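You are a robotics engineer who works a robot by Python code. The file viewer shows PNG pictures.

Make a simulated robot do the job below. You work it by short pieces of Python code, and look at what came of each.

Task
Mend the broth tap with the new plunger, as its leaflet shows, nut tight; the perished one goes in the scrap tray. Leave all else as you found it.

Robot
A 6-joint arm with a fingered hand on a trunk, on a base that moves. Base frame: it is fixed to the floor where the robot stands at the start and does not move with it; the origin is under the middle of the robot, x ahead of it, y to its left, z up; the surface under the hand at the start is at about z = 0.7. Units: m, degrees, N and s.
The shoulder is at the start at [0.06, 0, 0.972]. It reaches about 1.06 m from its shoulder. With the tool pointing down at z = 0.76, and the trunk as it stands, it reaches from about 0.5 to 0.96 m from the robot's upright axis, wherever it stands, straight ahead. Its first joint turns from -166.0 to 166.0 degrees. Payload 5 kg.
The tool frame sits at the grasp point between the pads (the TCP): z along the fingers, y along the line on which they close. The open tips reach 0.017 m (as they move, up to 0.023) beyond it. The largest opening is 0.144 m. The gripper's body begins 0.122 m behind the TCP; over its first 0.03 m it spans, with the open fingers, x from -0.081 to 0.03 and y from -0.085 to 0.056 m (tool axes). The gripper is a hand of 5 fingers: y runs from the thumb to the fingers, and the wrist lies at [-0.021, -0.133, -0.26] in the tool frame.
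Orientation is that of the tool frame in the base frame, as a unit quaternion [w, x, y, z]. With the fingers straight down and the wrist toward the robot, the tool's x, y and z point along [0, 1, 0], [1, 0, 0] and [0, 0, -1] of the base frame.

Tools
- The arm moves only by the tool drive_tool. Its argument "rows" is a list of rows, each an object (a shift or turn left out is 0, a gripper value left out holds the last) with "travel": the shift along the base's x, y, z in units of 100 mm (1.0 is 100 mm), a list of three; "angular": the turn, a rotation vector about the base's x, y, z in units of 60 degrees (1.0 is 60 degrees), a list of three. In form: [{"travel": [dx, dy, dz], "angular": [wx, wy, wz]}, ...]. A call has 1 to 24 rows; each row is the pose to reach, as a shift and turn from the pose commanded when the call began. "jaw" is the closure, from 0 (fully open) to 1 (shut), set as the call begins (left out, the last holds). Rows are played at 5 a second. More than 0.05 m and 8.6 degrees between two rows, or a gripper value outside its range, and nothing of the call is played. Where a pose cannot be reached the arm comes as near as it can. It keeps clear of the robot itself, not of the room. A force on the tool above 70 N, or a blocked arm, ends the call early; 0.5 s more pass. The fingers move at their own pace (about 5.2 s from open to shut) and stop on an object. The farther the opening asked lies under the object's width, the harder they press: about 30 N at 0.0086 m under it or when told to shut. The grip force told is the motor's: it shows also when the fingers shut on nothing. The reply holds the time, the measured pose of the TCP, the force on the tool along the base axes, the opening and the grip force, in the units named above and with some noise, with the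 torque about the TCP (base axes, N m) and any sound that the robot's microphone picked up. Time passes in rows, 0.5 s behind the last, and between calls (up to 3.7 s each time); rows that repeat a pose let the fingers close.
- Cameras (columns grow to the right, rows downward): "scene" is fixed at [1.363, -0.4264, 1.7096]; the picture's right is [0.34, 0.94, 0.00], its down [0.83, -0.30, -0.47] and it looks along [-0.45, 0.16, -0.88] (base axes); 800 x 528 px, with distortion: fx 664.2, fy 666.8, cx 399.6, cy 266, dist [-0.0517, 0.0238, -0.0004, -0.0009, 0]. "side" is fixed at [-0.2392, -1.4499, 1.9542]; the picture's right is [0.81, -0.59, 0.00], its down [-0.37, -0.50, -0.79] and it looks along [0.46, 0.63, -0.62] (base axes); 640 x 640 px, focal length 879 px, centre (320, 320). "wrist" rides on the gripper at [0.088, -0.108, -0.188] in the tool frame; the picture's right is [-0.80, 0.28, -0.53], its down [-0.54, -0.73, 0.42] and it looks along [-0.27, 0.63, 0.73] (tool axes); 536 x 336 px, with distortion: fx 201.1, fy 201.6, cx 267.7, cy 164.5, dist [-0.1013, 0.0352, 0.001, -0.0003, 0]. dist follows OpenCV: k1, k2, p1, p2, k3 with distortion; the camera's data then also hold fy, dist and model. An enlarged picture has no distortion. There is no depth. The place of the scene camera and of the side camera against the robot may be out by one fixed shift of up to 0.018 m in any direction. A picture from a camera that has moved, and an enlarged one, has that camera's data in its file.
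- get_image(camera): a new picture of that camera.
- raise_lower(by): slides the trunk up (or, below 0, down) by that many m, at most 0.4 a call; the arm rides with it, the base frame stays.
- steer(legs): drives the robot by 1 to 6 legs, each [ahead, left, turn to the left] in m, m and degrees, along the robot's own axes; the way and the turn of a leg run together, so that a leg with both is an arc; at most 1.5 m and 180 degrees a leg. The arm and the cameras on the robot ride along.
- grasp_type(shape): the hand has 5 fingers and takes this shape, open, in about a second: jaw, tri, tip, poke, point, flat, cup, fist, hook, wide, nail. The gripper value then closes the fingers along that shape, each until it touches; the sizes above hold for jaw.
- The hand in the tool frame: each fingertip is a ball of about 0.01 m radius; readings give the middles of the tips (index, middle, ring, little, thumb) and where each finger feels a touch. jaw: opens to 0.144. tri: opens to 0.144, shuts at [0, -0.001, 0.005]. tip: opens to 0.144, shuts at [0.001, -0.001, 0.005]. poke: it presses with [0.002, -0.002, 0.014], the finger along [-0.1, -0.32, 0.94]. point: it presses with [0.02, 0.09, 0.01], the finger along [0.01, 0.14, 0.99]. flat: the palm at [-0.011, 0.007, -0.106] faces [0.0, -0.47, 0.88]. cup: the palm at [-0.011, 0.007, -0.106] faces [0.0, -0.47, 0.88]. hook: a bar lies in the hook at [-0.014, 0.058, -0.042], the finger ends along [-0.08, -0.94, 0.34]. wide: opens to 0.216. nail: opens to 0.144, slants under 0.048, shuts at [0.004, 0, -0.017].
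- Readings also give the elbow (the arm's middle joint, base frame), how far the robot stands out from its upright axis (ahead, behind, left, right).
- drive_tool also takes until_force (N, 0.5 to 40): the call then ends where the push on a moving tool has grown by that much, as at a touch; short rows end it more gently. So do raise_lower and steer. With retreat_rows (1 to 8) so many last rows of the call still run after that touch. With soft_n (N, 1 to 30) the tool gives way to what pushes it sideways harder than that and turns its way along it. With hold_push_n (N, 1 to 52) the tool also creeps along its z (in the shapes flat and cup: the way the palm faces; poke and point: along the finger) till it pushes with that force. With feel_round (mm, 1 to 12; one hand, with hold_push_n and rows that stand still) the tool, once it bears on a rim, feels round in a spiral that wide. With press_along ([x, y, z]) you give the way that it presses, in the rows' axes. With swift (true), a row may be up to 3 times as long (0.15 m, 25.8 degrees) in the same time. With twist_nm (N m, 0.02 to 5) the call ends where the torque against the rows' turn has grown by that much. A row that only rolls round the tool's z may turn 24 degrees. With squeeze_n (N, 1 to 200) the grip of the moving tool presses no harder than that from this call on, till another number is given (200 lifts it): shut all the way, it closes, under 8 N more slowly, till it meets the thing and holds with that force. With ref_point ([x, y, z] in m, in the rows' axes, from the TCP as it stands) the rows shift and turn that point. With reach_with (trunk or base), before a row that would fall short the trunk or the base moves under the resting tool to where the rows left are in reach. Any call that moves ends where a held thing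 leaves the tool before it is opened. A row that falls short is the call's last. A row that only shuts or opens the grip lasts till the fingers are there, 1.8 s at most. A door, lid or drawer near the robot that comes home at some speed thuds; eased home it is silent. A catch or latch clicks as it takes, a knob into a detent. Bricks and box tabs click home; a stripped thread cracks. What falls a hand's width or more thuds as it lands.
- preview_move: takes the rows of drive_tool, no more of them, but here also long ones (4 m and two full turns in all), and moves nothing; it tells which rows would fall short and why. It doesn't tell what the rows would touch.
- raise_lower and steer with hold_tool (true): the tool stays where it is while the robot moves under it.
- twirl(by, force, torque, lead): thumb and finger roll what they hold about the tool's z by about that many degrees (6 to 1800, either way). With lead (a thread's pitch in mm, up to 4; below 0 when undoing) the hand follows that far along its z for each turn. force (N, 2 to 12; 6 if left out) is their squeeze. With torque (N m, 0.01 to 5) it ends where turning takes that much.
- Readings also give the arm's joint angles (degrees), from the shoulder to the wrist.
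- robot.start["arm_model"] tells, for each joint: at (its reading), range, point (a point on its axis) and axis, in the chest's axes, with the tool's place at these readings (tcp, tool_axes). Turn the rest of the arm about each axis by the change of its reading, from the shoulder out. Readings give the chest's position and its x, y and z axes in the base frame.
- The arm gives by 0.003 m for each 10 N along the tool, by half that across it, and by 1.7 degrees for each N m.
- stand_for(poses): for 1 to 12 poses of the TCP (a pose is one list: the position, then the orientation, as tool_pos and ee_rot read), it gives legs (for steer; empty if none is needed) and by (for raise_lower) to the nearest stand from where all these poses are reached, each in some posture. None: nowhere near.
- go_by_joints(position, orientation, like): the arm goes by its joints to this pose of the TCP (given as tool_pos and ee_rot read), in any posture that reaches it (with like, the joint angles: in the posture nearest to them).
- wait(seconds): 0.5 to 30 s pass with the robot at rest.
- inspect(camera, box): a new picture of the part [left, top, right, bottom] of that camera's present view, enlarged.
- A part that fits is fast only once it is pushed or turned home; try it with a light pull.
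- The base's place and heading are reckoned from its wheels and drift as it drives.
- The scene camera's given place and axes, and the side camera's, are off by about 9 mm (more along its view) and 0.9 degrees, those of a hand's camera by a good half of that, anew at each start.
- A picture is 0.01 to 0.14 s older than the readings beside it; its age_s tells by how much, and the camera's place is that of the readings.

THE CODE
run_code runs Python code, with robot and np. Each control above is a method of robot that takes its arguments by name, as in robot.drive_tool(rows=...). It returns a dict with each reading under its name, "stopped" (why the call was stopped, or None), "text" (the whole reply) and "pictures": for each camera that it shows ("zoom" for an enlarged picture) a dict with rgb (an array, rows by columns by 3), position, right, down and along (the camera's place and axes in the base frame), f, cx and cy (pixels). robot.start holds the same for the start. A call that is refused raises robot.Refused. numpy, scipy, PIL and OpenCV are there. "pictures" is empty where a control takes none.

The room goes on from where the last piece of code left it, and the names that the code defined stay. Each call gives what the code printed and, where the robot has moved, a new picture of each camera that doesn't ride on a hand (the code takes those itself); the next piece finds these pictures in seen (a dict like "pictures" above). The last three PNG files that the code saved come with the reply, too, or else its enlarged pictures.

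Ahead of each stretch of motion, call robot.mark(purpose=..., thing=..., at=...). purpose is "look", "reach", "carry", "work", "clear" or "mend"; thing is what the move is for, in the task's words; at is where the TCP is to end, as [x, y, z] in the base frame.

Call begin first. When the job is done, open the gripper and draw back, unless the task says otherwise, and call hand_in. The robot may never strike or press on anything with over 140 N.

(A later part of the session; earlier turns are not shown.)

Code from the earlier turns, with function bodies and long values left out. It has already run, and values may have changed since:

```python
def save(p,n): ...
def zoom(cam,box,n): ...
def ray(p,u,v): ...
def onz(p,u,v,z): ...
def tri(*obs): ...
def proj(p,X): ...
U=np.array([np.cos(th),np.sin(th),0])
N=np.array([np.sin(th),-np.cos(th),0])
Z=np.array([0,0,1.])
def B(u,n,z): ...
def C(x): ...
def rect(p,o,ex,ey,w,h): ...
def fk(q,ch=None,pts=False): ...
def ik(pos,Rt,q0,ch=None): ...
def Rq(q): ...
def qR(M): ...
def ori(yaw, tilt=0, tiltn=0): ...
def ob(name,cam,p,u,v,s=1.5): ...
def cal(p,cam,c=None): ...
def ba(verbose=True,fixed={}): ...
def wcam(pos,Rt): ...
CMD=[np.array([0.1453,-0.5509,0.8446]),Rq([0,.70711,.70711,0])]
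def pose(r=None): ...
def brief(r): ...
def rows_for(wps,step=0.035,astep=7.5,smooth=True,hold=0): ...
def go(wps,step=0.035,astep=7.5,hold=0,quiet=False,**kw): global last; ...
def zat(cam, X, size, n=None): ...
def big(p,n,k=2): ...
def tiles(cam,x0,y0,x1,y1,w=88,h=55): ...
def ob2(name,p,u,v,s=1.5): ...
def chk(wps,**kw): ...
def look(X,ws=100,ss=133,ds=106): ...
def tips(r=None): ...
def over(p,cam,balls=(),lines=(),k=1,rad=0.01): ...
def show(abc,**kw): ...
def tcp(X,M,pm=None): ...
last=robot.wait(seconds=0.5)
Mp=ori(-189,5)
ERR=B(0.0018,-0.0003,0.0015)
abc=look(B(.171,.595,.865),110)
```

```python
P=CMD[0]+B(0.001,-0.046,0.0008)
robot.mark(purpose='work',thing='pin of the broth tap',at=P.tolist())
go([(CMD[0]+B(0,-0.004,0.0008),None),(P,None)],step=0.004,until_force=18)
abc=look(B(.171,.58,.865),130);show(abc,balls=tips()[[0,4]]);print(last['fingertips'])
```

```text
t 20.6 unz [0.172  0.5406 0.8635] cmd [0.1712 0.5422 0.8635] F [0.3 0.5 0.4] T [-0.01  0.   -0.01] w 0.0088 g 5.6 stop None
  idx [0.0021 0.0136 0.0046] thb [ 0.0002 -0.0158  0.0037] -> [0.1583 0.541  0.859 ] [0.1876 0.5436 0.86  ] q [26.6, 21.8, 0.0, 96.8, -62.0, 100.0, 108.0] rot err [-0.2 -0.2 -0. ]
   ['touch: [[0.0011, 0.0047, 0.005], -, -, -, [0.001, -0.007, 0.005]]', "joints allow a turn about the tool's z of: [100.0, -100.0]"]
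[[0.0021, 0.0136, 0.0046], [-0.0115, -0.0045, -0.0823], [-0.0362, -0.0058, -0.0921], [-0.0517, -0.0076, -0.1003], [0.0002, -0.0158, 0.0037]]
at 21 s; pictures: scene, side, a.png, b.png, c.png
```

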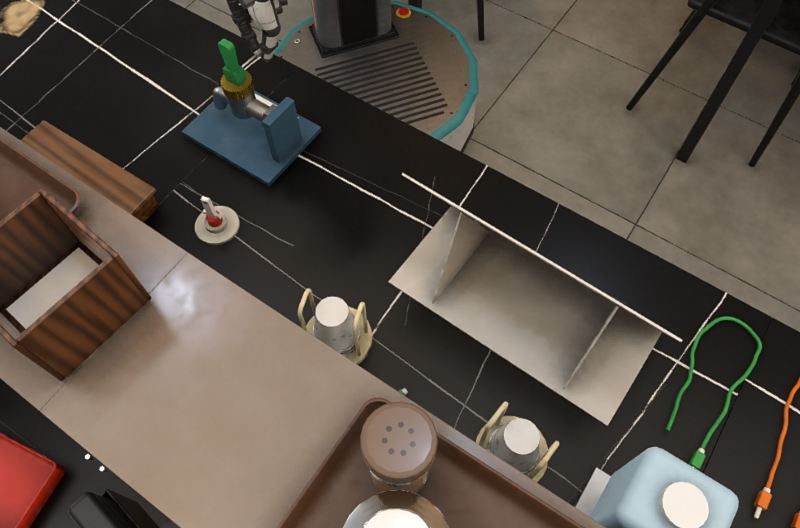

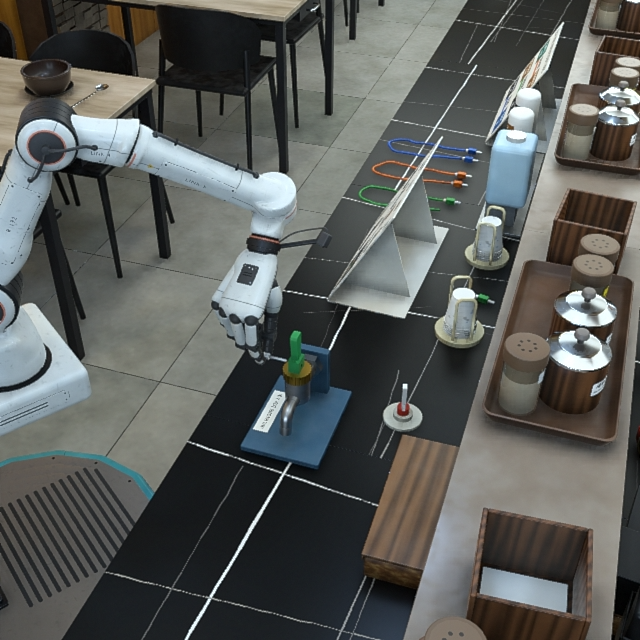

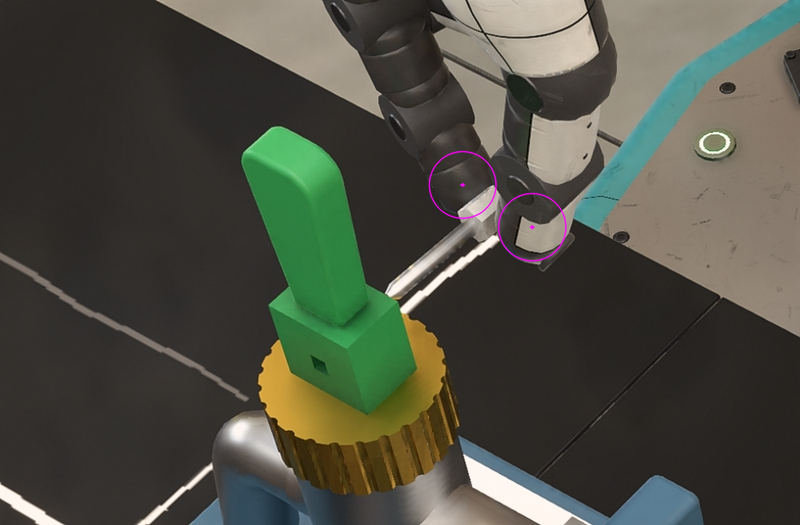

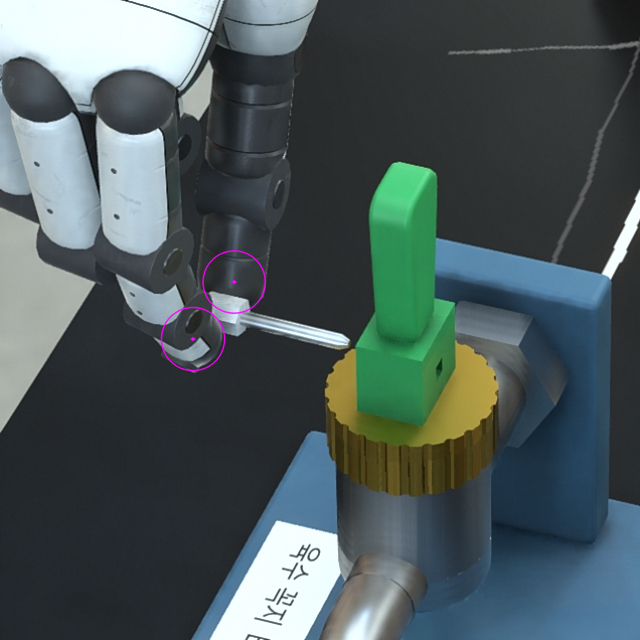

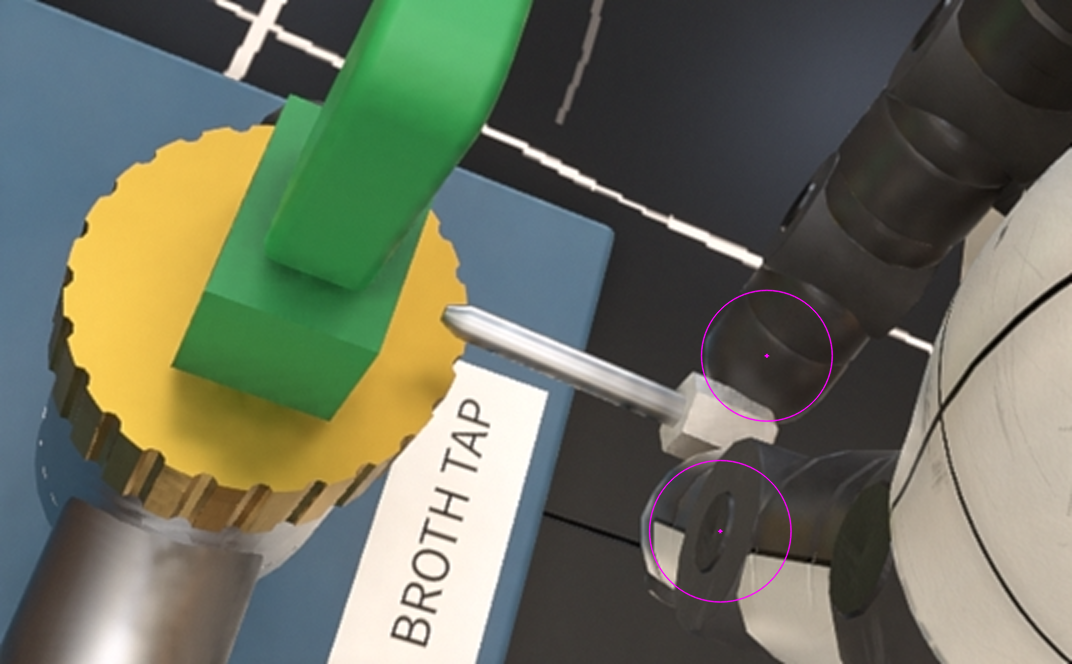

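```python
a,b,c=abc
def t3(abc,s=None,d=None,w=None):
    o=[]
    if s: o.append((cal(abc[0],'scene'),*s))
    if d: o.append((cal(abc[1],'side'),*d))
    if w: o.append((cal(abc[2],'wrist'),(w[0]+.5)/2-.5,(w[1]+.5)/2-.5))
    x,e=tri(*o);print(C(x),e);return x
t3(abc,(388,295),(348,344),(444,316));t3(abc,(474,226),(243,318),(681,413))
for dz in (0,-0.12):
    ch=(np.array(last['chest position'])+Z*dz,np.array(last['chest axes']).T)
    for P,yaw in [((.345,.53,.72),-189),((.17,.61,.93),-90),((0,.60,.78),-90),((.17,.61,.84),-90),((.36,.66,.72),-90),((.36,.66,.72),-120),((.254,.805,.78),-90)]:
        q,e=ik(B(*P),ori(yaw),[44,5,0,120,-25,22,22],ch);print(dz,P,yaw,q.round(0),round(e,1))
```

```text
[0.1706 0.5892 0.8603] [0.0006, 0.0004, 0.0008]
[0.1724 0.5526 0.8595] [0.0002, 0.0, 0.0002]
0 (0.345, 0.53, 0.72) -189 [ 14.  49.   0.  75. -56. 105. 114.] 0.0
0 (0.17, 0.61, 0.93) -90 [ 42.   4.   0. 110. -24.  35.  14.] 0.0
0 (0, 0.6, 0.78) -90 [ 64.  14.   0. 122.  34.  11. -47.] 0.0
0 (0.17, 0.61, 0.84) -90 [ 42.  10.   0. 116. -29.  21.  27.] 0.0
0 (0.36, 0.66, 0.72) -90 [ 24.  37.   0.  96. -59.  26.  69.] 0.0
0 (0.36, 0.66, 0.72) -120 [ 19.  43.   0.  86. -64.  54.  85.] 0.0
0 (0.254, 0.805, 0.78) -90 [ 39.  46.   0.  71. -29.  33.  22.] 0.0
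-0.12 (0.345, 0.53, 0.72) -189 [ 14.  41.   0.  71. -64. 121. 101.] 0.0
-0.12 (0.17, 0.61, 0.93) -90 [ 42.   0.   0.  97. -25.  54.   3.] 0.0
-0.12 (0, 0.6, 0.78) -90 [ 64.   3.   0. 115.   6.  29. -27.] 0.0
-0.12 (0.17, 0.61, 0.84) -90 [ 42.   3.   0. 108. -23.  40.  11.] 0.0
-0.12 (0.36, 0.66, 0.72) -90 [ 25.  27.   0.  93. -44.  37.  46.] 0.0
-0.12 (0.36, 0.66, 0.72) -120 [ 19.  34.   0.  82. -59.  64.  70.] 0.0
-0.12 (0.254, 0.805, 0.78) -90 [ 39.  40.   0.  64. -27.  48.  11.] 0.0
at 21 s; pictures: none, as the robot has not moved
```

```python
P=B(.36,.515,.716);Mp=ori(-185,2)
robot.mark(purpose='carry',thing='pin of the broth tap',at=P.tolist())
go([(B(.25,.52,.85),None),(B(.335,.515,.79),Mp),(P+Z*0.03,Mp,0.02),(P+Z*0.012,Mp,0.01)],step=0.03)
go([(P-Z*0.004,Mp)],step=0.002,until_force=2)
abc=look(B(.36,.53,.71),130);show(abc,balls=tips()[[0,4]])
```

```text
t 23.3 unz [0.3609 0.5133 0.7274] cmd [0.36  0.515 0.728] F [-1.1  0.3 -0.4] T [-0.01  0.03  0.02] w 0.0065 g 5.6 stop None
  idx [0.002  0.0145 0.0063] thb [-0.0004 -0.0145  0.0044] -> [0.3463 0.5143 0.7212] [0.3754 0.5143 0.723 ] q [10.6, 45.7, 0.0, 79.1, -56.2, 101.7, 117.1] rot err [-0.1 -0.2  0.1]
   ['touch: [[0.0011, 0.0058, 0.0055], -, -, -, [0.0009, -0.0065, 0.0053]]', "joints allow a turn about the tool's z of: [90.0, -120.0]"]
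t 25.3 unz [0.3617 0.514  0.7186] cmd [0.3617 0.514  0.7186] F [-0.9  1.7  1. ] T [-0.05 -0.02 -0.02] w 0.0076 g 7.5 stop stopped in row 8: the force on the tool changed by as much as was asked; the commanded pose now lies on the row's line, as far along as the tool got
  idx [0.0022 0.0129 0.0064] thb [-0.0004 -0.0145  0.0044] -> [0.3486 0.5153 0.7123] [0.3761 0.515  0.7142] q [10.6, 46.7, 0.0, 79.1, -55.8, 100.6, 118.0] rot err [0. 0. 0.]
   ['touch: [[0.0018, 0.0089, 0.0082], -, -, -, [0.0007, -0.0055, 0.0043]]', "joints allow a turn about the tool's z of: [90.0, -120.0]", "stopped in row 8: the force on the tool changed by as much as was asked; the commanded pose now lies on the row's line, as far along as the tool got"]
at 25 s; pictures: scene, side, a.png, b.png, c.png
```

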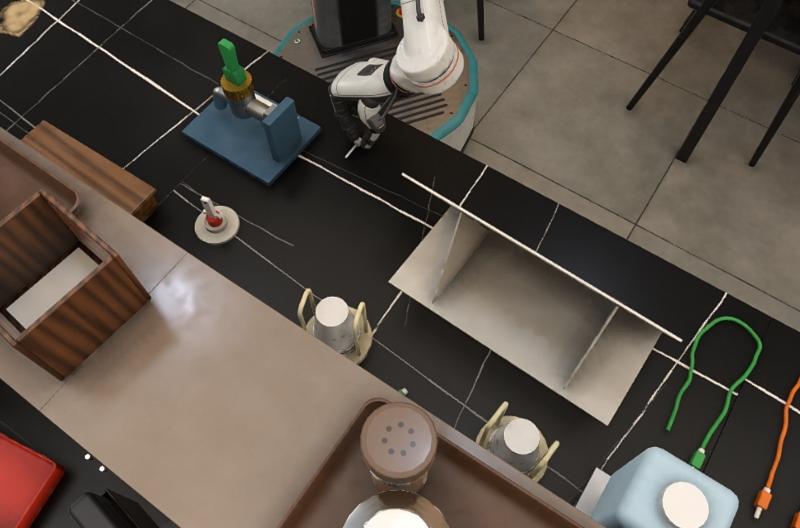

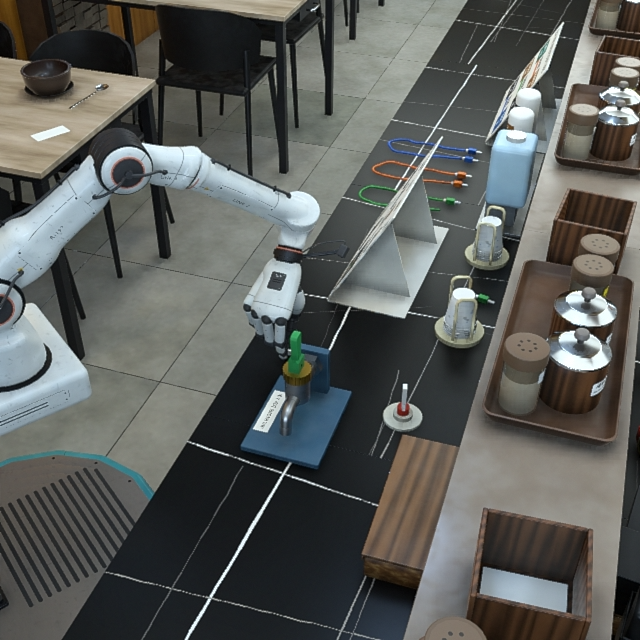

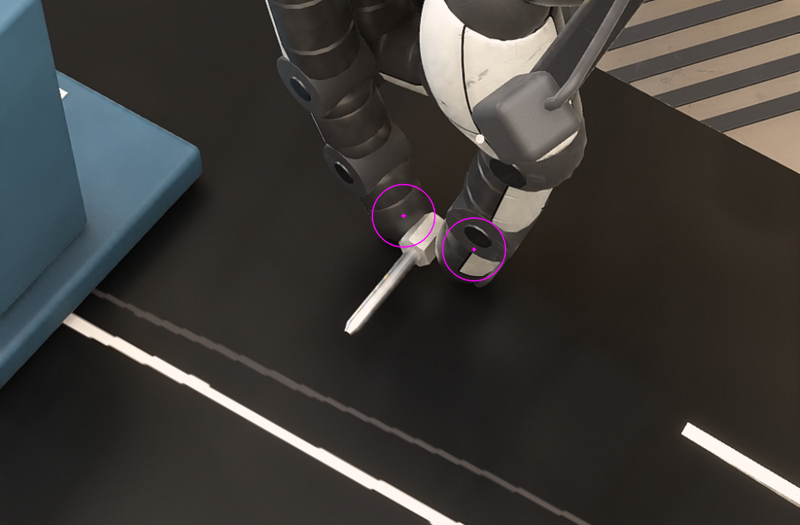

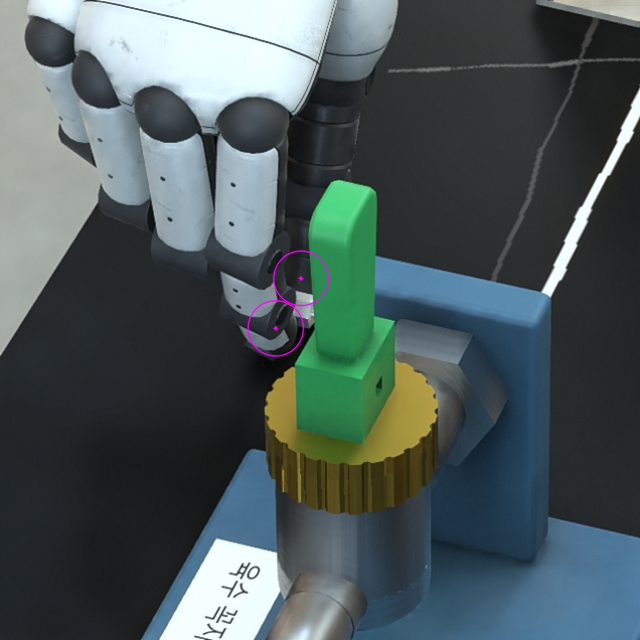

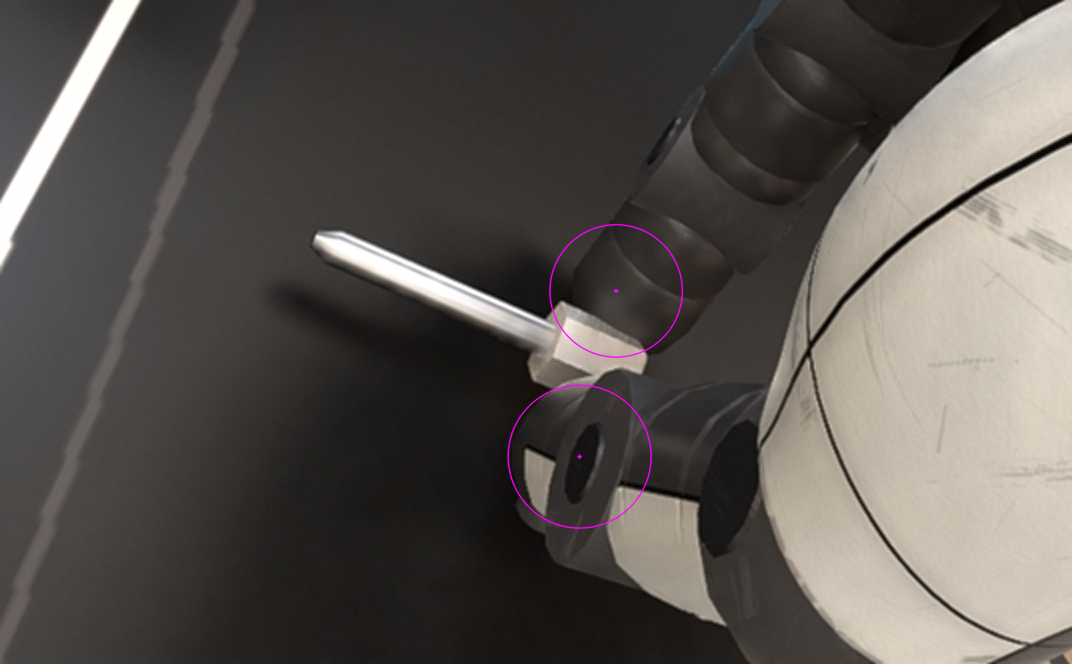

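```python
e1=t3((a,b,c),(347,347),(455,302),(205,291));e2=t3((a,b,c),(268,305),(425,361),(289,95));e3=t3((a,b,c),(397,301),None,(378,353));e4=t3((a,b,c),None,(357,343),None) if 0 else None
print(np.degrees(np.arctan2(-(e1-e2)@N,(e1-e2)@U)),C((e2+e3)/2))
robot.mark(purpose='clear',thing='pin of the broth tap',at=(CMD[0]+Z*0.03).tolist())
go([(CMD[0]+Z*0.0005,None)],jaw=0.86,hold=2)
AX=B(.1708,.6102,0);M9=ori(-90);PM=np.array([0.0008,-0.0005,0.005])
P=tcp(AX+Z*.912,M9)
robot.mark(purpose='reach',thing='lever of the broth tap',at=P.tolist())
go([(CMD[0]+Z*0.03,None,0.02),(B(.34,.52,.83),ori(-170)),(B(.245,.585,.955),ori(-115)),(P+Z*0.04+U*0.012,M9),(P,M9,0.012)],jaw=0.72)
abc=look(AX+Z*.9,130);show(abc,balls=tips()[[0,4]])
```

```text
[0.1853 0.6201 0.8743] [0.0004, 0.0004, 0.0007]
[0.1554 0.6202 0.8742] [0.0005, 0.0002, 0.0003]
[0.1864 0.5989 0.8756] [0.0001, 0.0001]
0.30897073056106233 [0.1709 0.6095 0.8749]
t 27.2 unz [0.3617 0.514  0.7185] cmd [0.3617 0.514  0.7191] F [0.  0.9 0.5] T [ 0.   -0.04 -0.02] w 0.0215 g 0.1 stop None
  idx [0.0011 0.0201 0.0059] thb [-0.001  -0.0206  0.0038] -> [0.3415 0.5136 0.7126] [0.3823 0.5148 0.7147] q [10.6, 46.7, 0.0, 79.1, -55.7, 100.6, 118.0] rot err [0.1 0.2 0.2]
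   ['mean force: [0.11, 0.0, 0.59]', 'touch: [[0.0052, 0.0225, 0.0182], -, -, -, -]', "joints allow a turn about the tool's z of: [90.0, -120.0]"]
t 31.5 unz [0.1686 0.6094 0.9163] cmd [0.17   0.6107 0.917 ] F [-0.5 -0.3 -0.5] T [-0.03 -0.03  0.03] w 0.0394 g 0.2 stop None
  idx [0.0012 0.03   0.0058] thb [-0.0003 -0.0323  0.0051] -> [0.1698 0.6394 0.9102] [0.1683 0.5771 0.9115] q [42.1, 4.7, 0.0, 111.1, -24.6, 33.9, 15.4] rot err [ 0.5 -0.3 -0. ]
   ["joints allow a turn about the tool's z of: [140.0, 0.0]"]
at 31 s; pictures: scene, side, a.png, b.png, c.png
```

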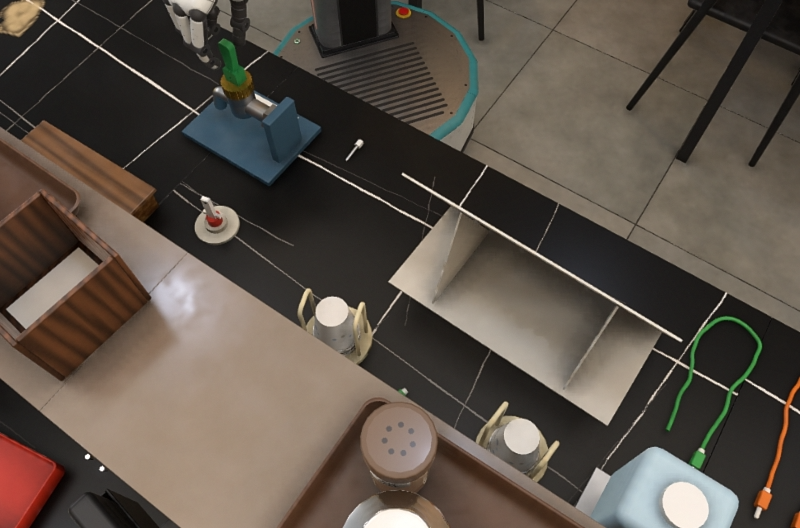

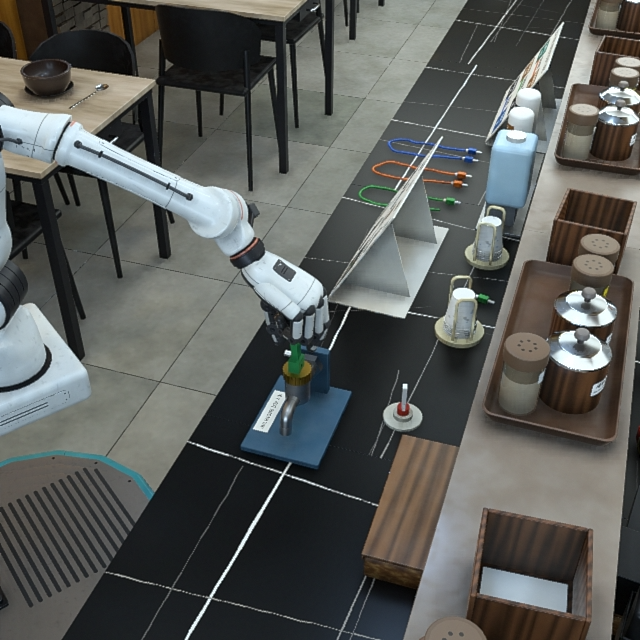

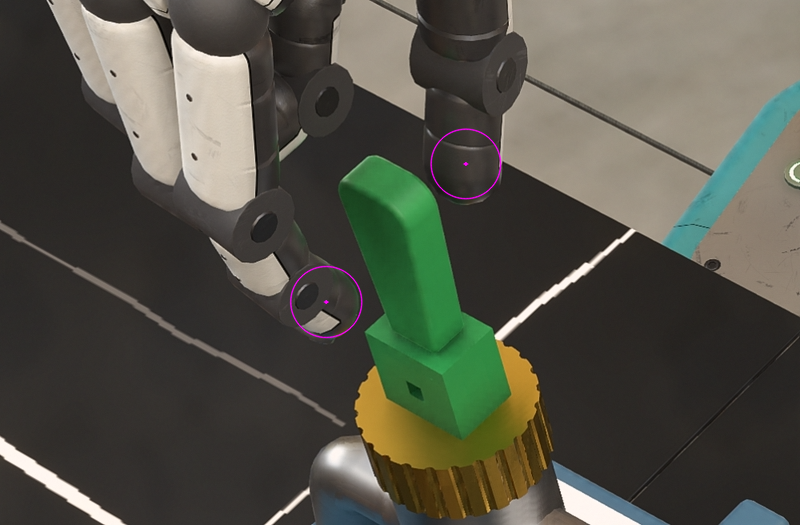

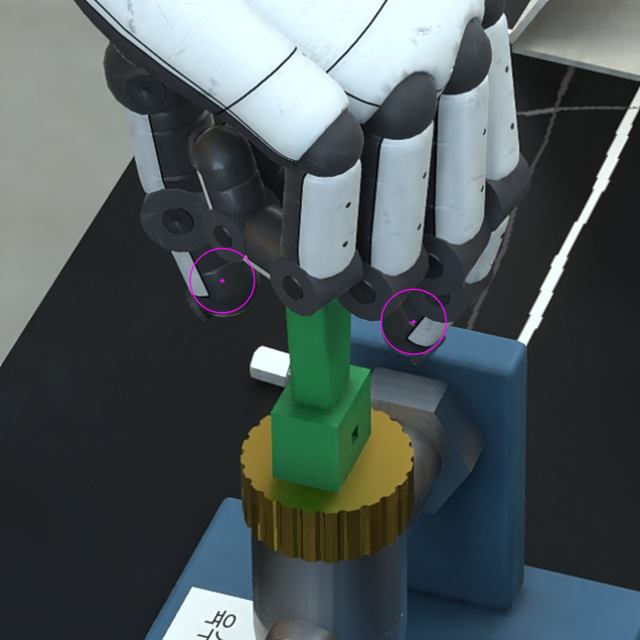

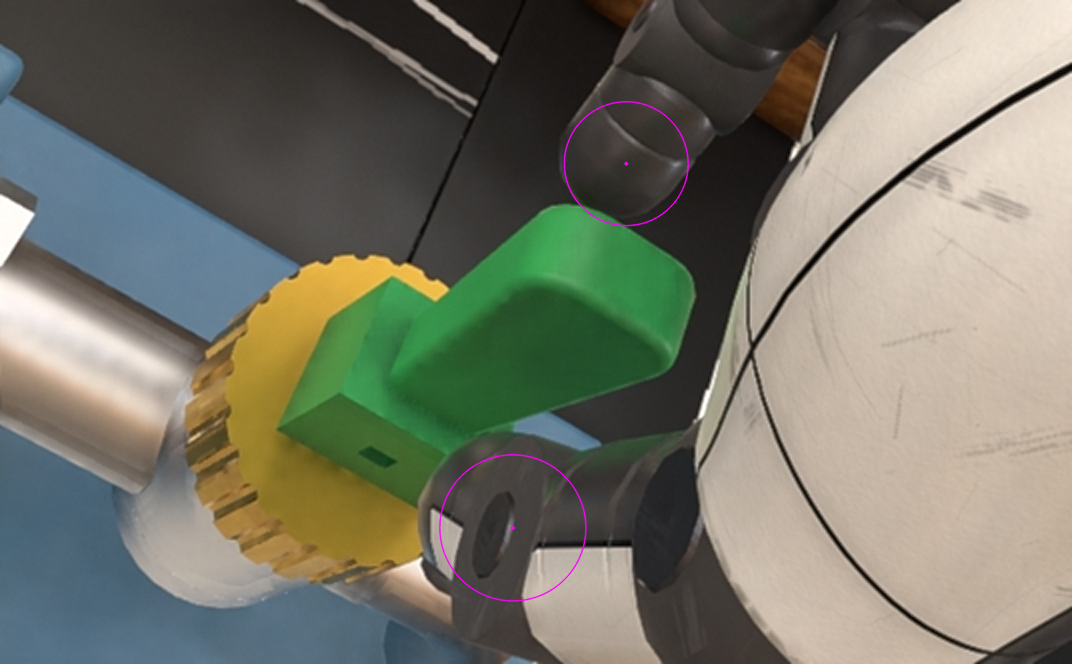

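```python
go([(CMD[0]+B(0.001,0.0008,0),None)],jaw=1,squeeze_n=14,hold=8)
robot.mark(purpose='work',thing='lever of the broth tap',at=(CMD[0]+Z*0.035).tolist())
go([(CMD[0]+Z*0.035,None)],step=0.005,until_force=12)
abc=look(AX+Z*.89,130);show(abc,balls=tips()[[0,4]])
```

```text
t 33.8 unz [0.1699 0.6101 0.9177] cmd [0.171  0.6115 0.917 ] F [0.8 0.7 0.3] T [-0.04  0.01  0.  ] w 0.0082 g 14.0 stop None
  idx [0.0009 0.0128 0.0068] thb [ 0.0004 -0.0162  0.0042] -> [0.1707 0.6228 0.9108] [0.1703 0.5939 0.9136] q [42.0, 4.8, 0.0, 111.0, -24.9, 34.1, 15.7] rot err [ 0.4 -0.4 -0. ]
   ['mean force: [0.09, 0.0, 0.03]', 'touch: [[0.0013, 0.0063, 0.0053], -, -, -, [-0.0003, -0.0084, 0.0037]]', "joints allow a turn about the tool's z of: [140.0, 0.0]"]
t 35.7 unz [0.1694 0.6102 0.9511] cmd [0.171  0.6115 0.952 ] F [ 0.4  0.4 -1.2] T [-0.01 -0.03  0.  ] w 0.0087 g 13.4 stop None
  idx [0.0013 0.014  0.0056] thb [ 0.0004 -0.0162  0.0042] -> [0.1707 0.6242 0.9454] [0.1698 0.594  0.947 ] q [41.9, 3.1, 0.0, 107.8, -24.4, 39.6, 11.9] rot err [ 0.4 -0.4 -0. ]
   ['touch: [[0.0007, 0.007, 0.0065], -, -, -, [0.0003, -0.0082, 0.0038]]', "joints allow a turn about the tool's z of: [130.0, -120.0]"]
at 36 s; pictures: scene, side, a.png, b.png, c.png
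```

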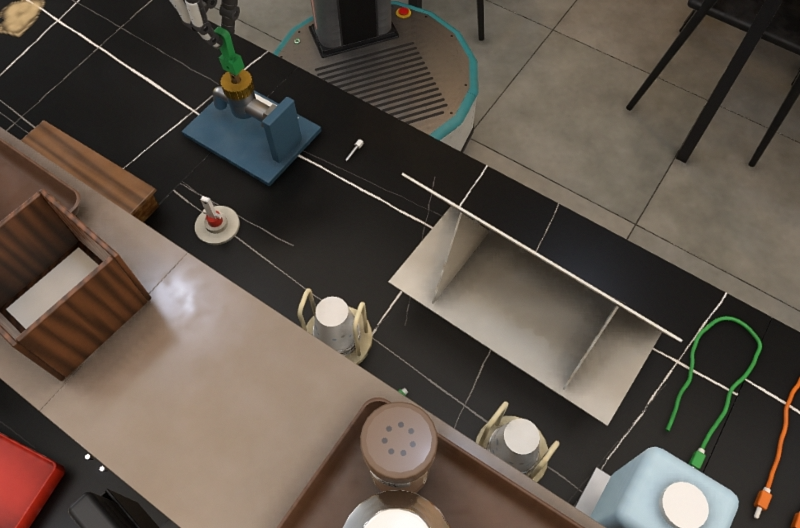

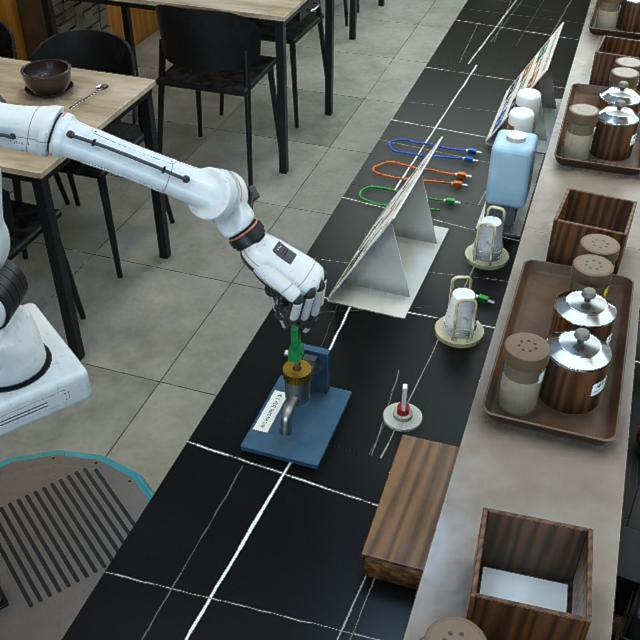

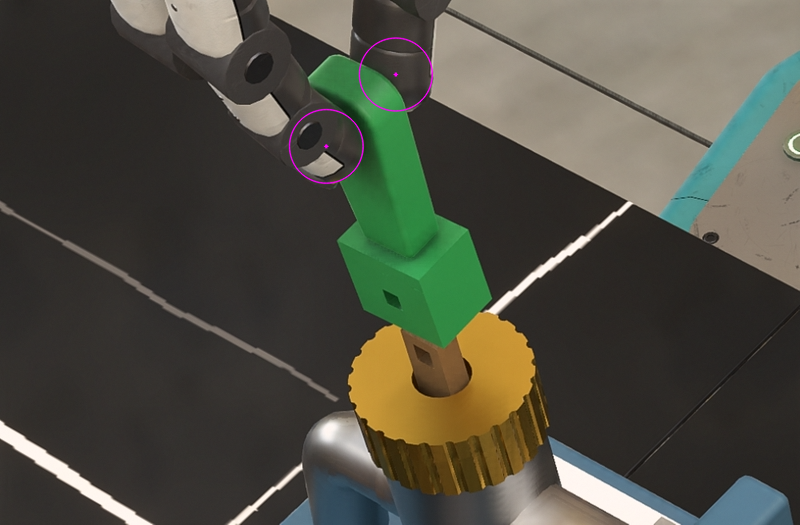

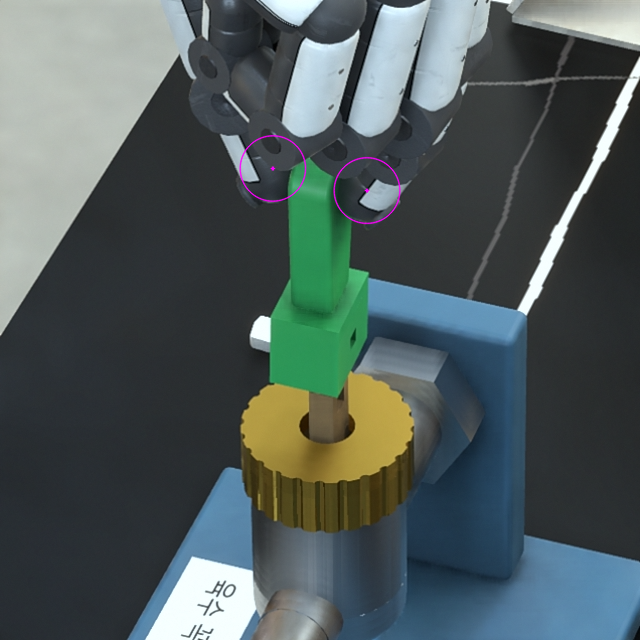

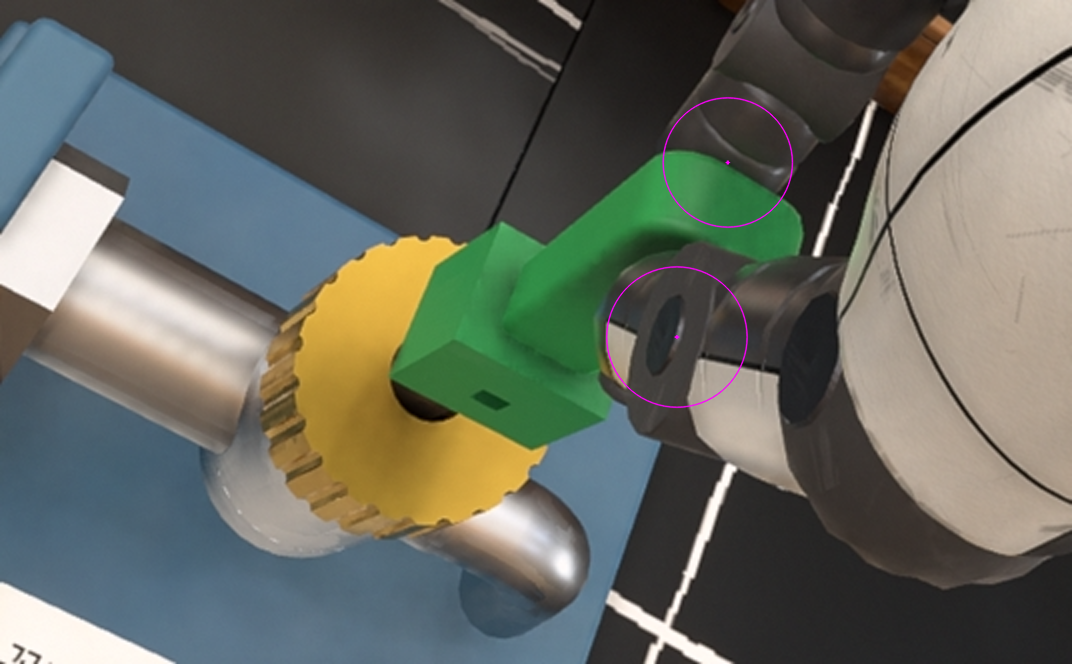

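```python
g1=t3(abc,(418,282),(369,273),(502,222));g2=t3(abc,(442,346),(368,335),(437,267));g3=t3(abc,(468,230),None,(457,339));g4=t3(abc,(492,298),None,(390,376));g5=t3(abc,(337,240),(338,331),None)
print(C(g1-g2),C(g3-g4),C(g1-g5),C(g1-g3))
P=B(.39,.68,.771)
robot.mark(purpose='carry',thing='lever of the broth tap',at=P.tolist())
go([(B(.22,.63,.958),None),(B(.33,.665,.93),None),(B(.385,.68,.85),None),(P+Z*0.035,None,0.025),(P+Z*0.008,None,0.012)],step=0.03)
go([(P-Z*0.006,None)],step=0.002,until_force=2.5)
abc=look(B(.39,.68,.735),150);show(abc)
```

```text
[0.1862 0.6192 0.8997] [0.0007, 0.0001, 0.0007]
[0.1866 0.618  0.8738] [0.0009, 0.0003, 0.0009]
[0.1857 0.5969 0.9008] [0.0005, 0.0005]
[0.1864 0.5959 0.8743] [0.0006, 0.0006]
[0.1559 0.6197 0.9   ] [0.0002, 0.0002]
[-0.0004  0.0012  0.0258] [-0.0007  0.001   0.0265] [ 0.0303 -0.0005 -0.0004] [ 0.0006  0.0223 -0.0012]
t 38.8 unz [0.3896 0.6786 0.7789] cmd [0.39  0.68  0.779] F [ 0.4 -2.3  2.7] T [-0.    0.02  0.03] w 0.0094 g 13.5 stop None
  idx [0.0007 0.013  0.0062] thb [-0.0012 -0.0159  0.0039] -> [0.3903 0.6915 0.7726] [0.3884 0.6626 0.7751] q [22.8, 36.0, 0.0, 87.7, -48.6, 34.7, 53.3] rot err [ 0.3 -0.  -0. ]
   ['touch: [[0.0014, 0.007, 0.0051], -, -, -, [-0.0003, -0.0083, 0.0039]]', "joints allow a turn about the tool's z of: [80.0, -10.0]"]
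t 39.8 unz [0.3895 0.6789 0.779 ] cmd [0.3895 0.6789 0.779 ] F [-1.2 -0.9  1.5] T [ 0.01 -0.01  0.  ] w 0.0094 g 14.0 stop stopped in row 2: the force on the tool changed by as much as was asked; the commanded pose now lies on the row's line, as far along as the tool got
  idx [0.0007 0.013  0.0062] thb [-0.0012 -0.0159  0.0039] -> [0.3901 0.6919 0.7727] [0.3882 0.663  0.7752] q [22.8, 36.0, 0.0, 87.6, -48.5, 34.9, 53.2] rot err [0. 0. 0.]
   ['touch: [[0.0009, 0.0058, 0.0054], -, -, -, [-0.0001, -0.0081, 0.0039]]', "joints allow a turn about the tool's z of: [80.0, -10.0]", "stopped in row 2: the force on the tool changed by as much as was asked; the commanded pose now lies on the row's line, as far along as the tool got"]
at 40 s; pictures: scene, side, a.png, b.png, c.png
```

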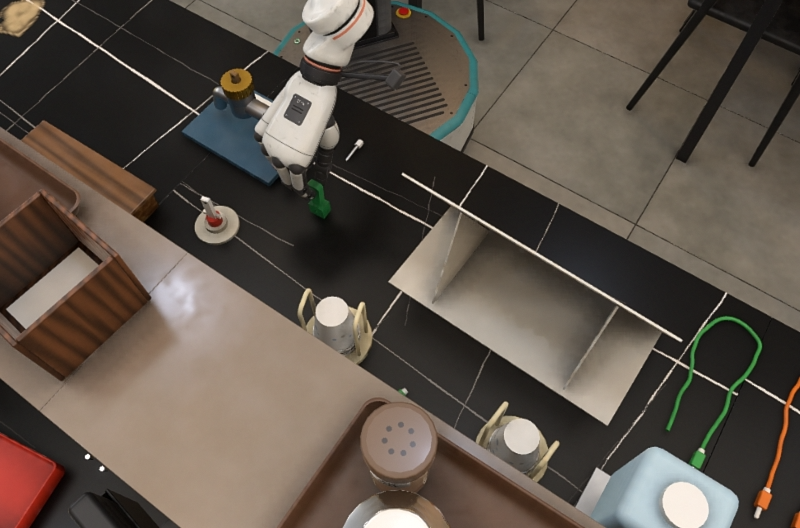

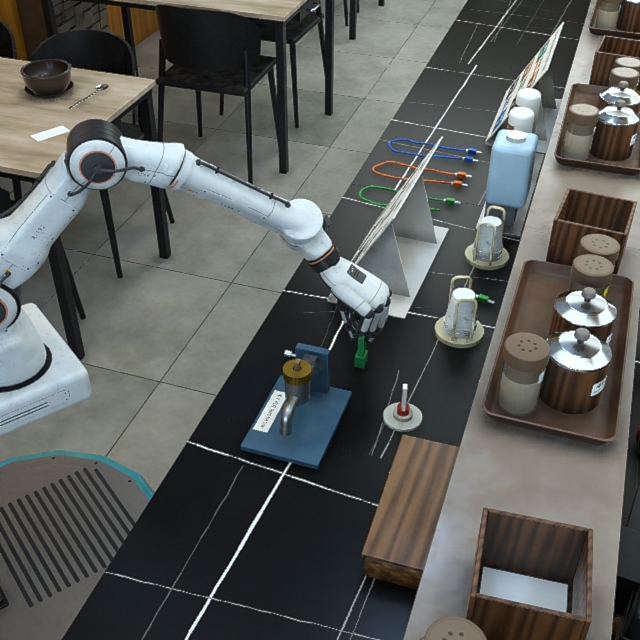

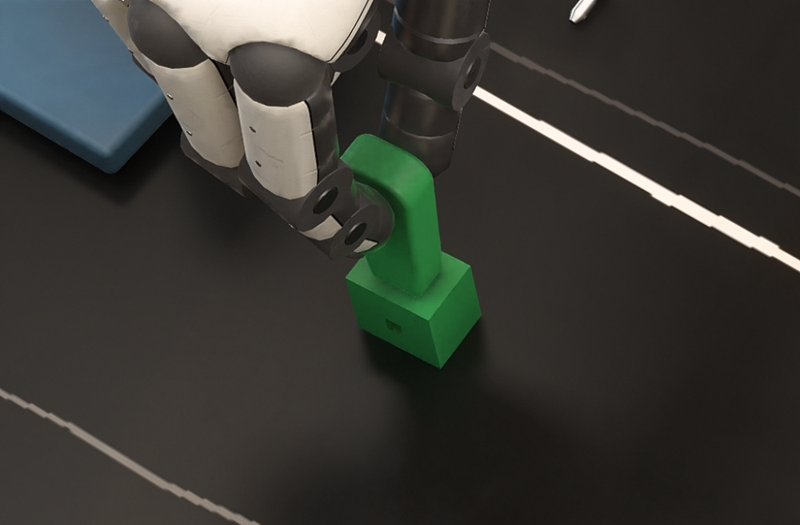

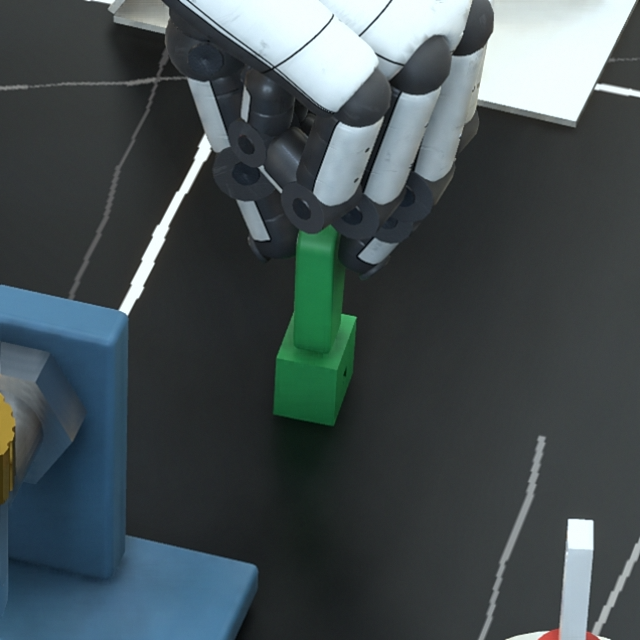

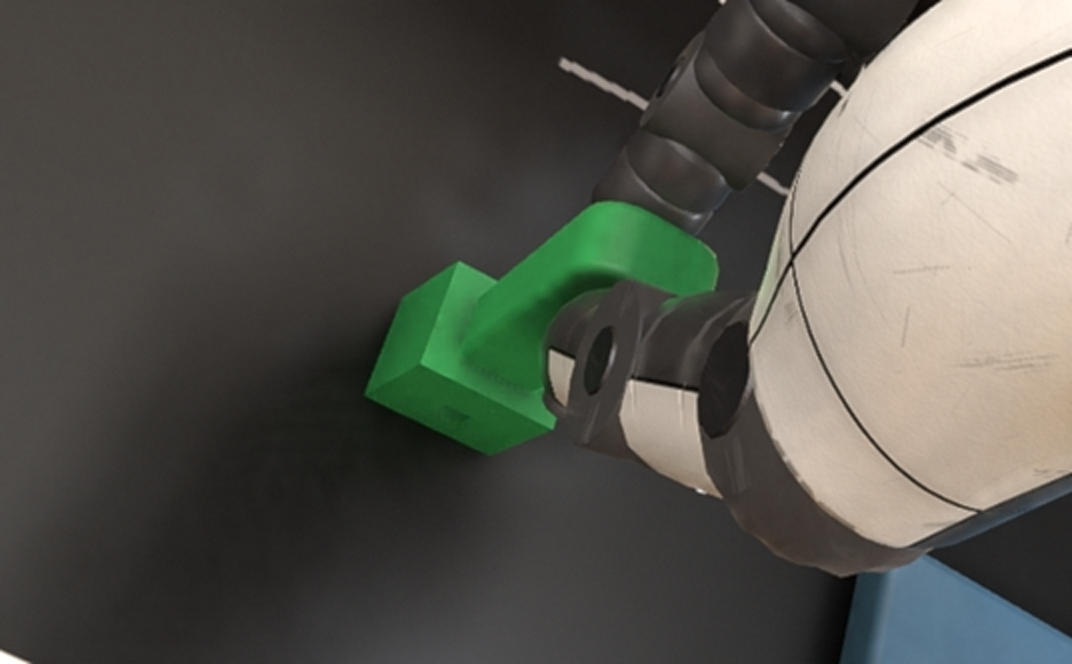

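```python
g1=t3(abc,(428,320),(357,317),(458,261));g2=t3(abc,(440,368),(353,373),(403,298));g3=t3(abc,(471,266),None,(420,364));g4=t3(abc,(482,314),None,(364,395));g5=t3(abc,(360,328),(334,425),None);g6=t3(abc,None,(274,414),(490,456))
print(C(g1-g2),C(g3-g4))
```

```text
[0.4054 0.6879 0.7273] [0.0022, 0.0002, 0.0022]
[0.4057 0.6873 0.7005] [0.0022, 0.0002, 0.0021]
[0.4041 0.6655 0.7271] [0.002, 0.002]
[0.4046 0.6648 0.7008] [0.0021, 0.0021]
[0.3749 0.6895 0.7013] [0.0003, 0.0003]
[0.3762 0.6662 0.6992] [0.0003, 0.0003]
[-0.0003  0.0006  0.0268] [-0.0005  0.0006  0.0264]
at 40 s; pictures: none, as the robot has not moved
```

```python
LEV=B(.3902,.677,.7005)
robot.mark(purpose='clear',thing='lever of the broth tap',at=(CMD[0]+Z*0.05).tolist())
go([(CMD[0],None)],jaw=0.78,hold=2,quiet=True)
Mn=ori(-150);P=tcp(AX+Z*.8375,Mn)
robot.mark(purpose='reach',thing='nut of the broth tap',at=P.tolist())
go([(CMD[0]+Z*0.05,None,0.02),(B(.35,.665,.885),ori(-100)),(B(.22,.62,.905),ori(-135)),(P+Z*0.045,Mn),(P,Mn,0.012)],jaw=0.48)
abc=look(AX+Z*.84,150);show(abc,balls=tips()[[0,4]])
```

```text
t 45.2 unz [0.1681 0.6097 0.8422] cmd [0.17   0.6098 0.8425] F [ 0.2 -0.7 -0.2] T [-0.02 -0.    0.  ] w 0.0729 g 0.0 stop None
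  idx [0.0001 0.0465 0.0054] thb [ 0.0004 -0.0482  0.0039] -> [0.1278 0.6329 0.8368] [0.2101 0.586  0.8383] q [30.2, 22.0, 0.0, 99.7, -63.1, 73.1, 86.4] rot err [ 0.   0.  -0.2]
   ["joints allow a turn about the tool's z of: [150.0, -60.0]"]
at 45 s; pictures: scene, side, a.png, b.png, c.png
```

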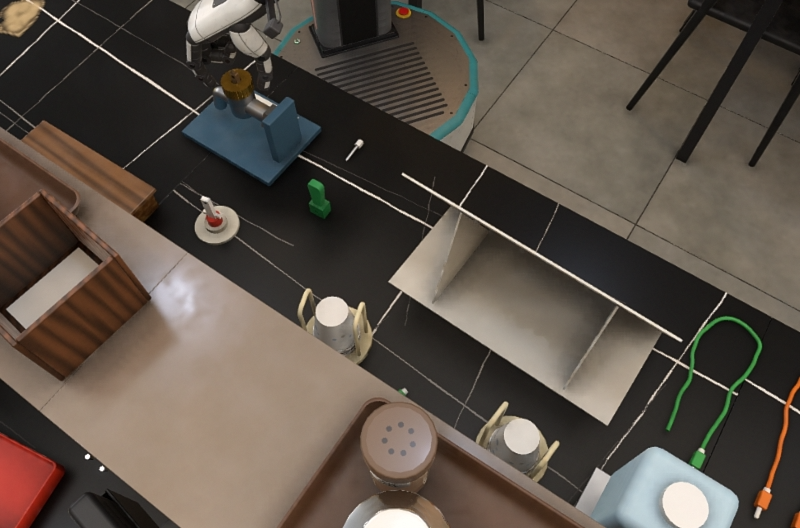

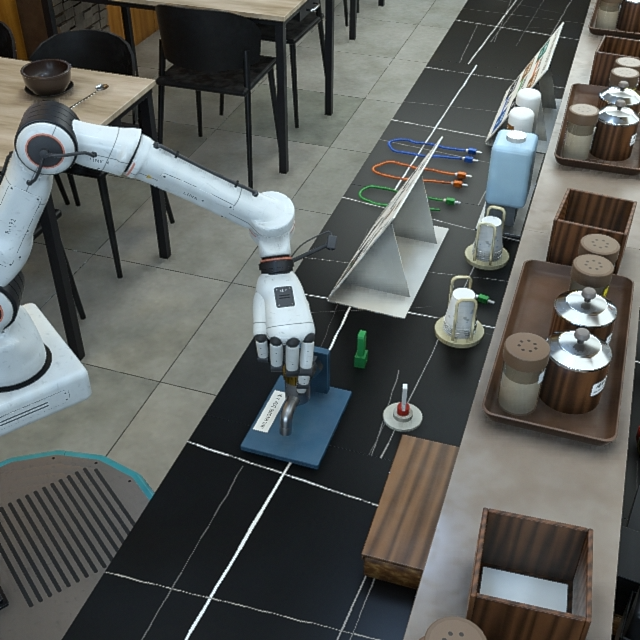

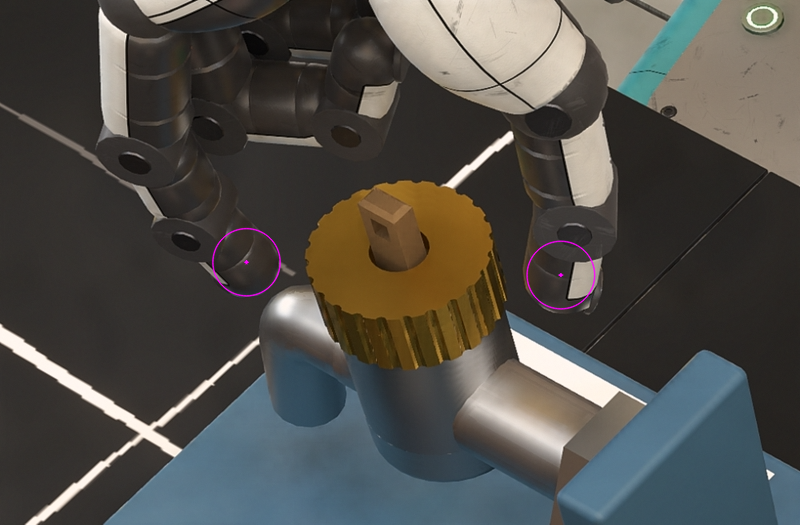

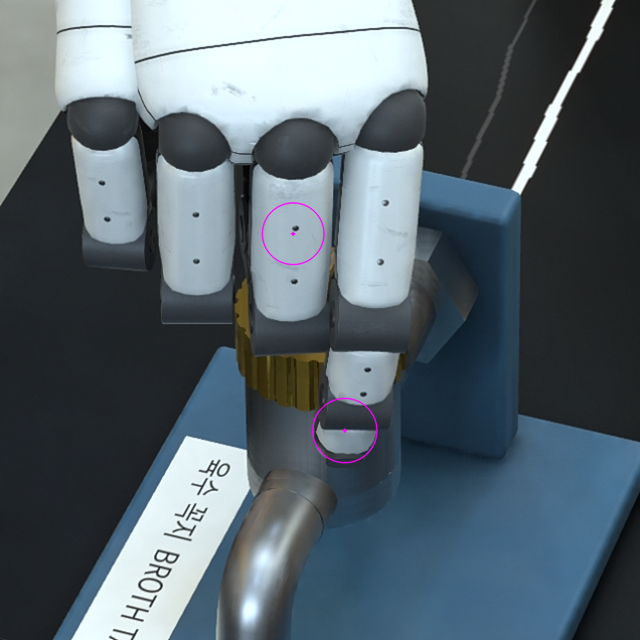

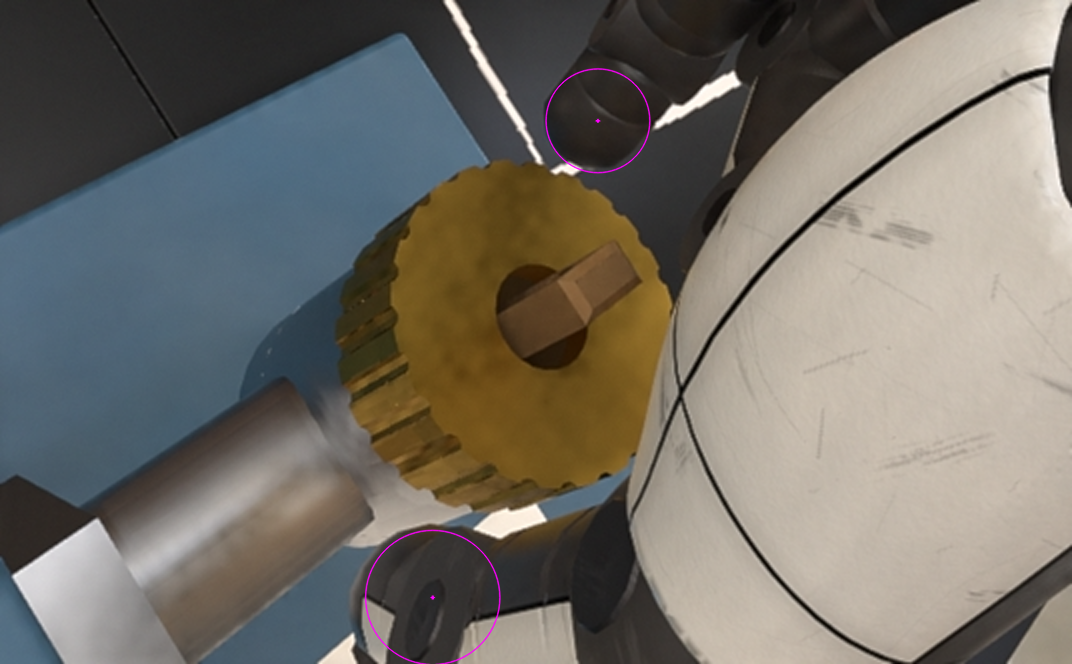

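```python
NUT0=abc
t3(abc,(399,251),None,(542,317));t3(abc,(385,201),None,(603,274))
PMn=np.array([0.0003,-0.0008,0.005])
NC=B(.1712,.6104,.8375)
def arc(y0,y1,z0,pitch=0.003,d=7.5):
    n=int(np.ceil(abs(y1-y0)/d));out=[]
    for y in np.linspace(y0,y1,n+1)[1:]:
        M=ori(y);c=NC.copy();c[2]=z0+pitch*(y-y0)/360;out.append((tcp(c,M,PMn),M))
    return out
robot.mark(purpose='work',thing='nut of the broth tap',at=tcp(NC,Mn,PMn).tolist())
go([(tcp(NC,Mn,PMn),Mn)],jaw=1,squeeze_n=28,hold=6)
go(arc(-150,-105,.8375),astep=7.6,twist_nm=1.3)
abc=look(AX+Z*.84,150);show(abc,balls=tips()[[0,4]])
```

```text
[0.1706 0.61   0.8459] [0.0002, 0.0002]
[0.1734 0.6116 0.8689] [0.0002, 0.0002]
t 47.7 unz [0.1683 0.6101 0.8424] cmd [0.1704 0.6105 0.8425] F [-1.5 -1.   0.2] T [-0.03  0.03 -0.07] w 0.0448 g 28.3 stop None
  idx [0.0014 0.0305 0.0067] thb [-0.0004 -0.0373  0.0036] -> [0.1425 0.6264 0.8357] [0.2005 0.5912 0.8388] q [30.2, 22.1, 0.0, 99.5, -63.1, 73.3, 86.3] rot err [ 0.   0.  -0.3]
   ['mean force: [-1.42, 0.58, -0.04]', 'touch: [[0.0012, 0.0246, 0.006], -, -, -, [-0.0002, -0.0293, 0.0039]]', "joints allow a turn about the tool's z of: [150.0, -60.0]"]
t 49.4 unz [0.17   0.612  0.8427] cmd [0.1707 0.6111 0.8429] F [ 1.5  1.  -0.4] T [-0.07  0.07 -0.01] w 0.0439 g 27.9 stop None
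  idx [0.0012 0.0325 0.0061] thb [-0.0004 -0.0364  0.0036] -> [0.1628 0.6437 0.8366] [0.179  0.5767 0.8391] q [37.9, 10.9, 0.0, 115.0, -50.8, 32.2, 57.4] rot err [-0.1  0.3  0.1]
   ['touch: [[0.001, 0.0254, 0.0061], -, -, -, [-0.0008, -0.0286, 0.0034]]', "joints allow a turn about the tool's z of: [200.0, -10.0]"]
at 49 s; pictures: scene, side, a.png, b.png, c.png
```

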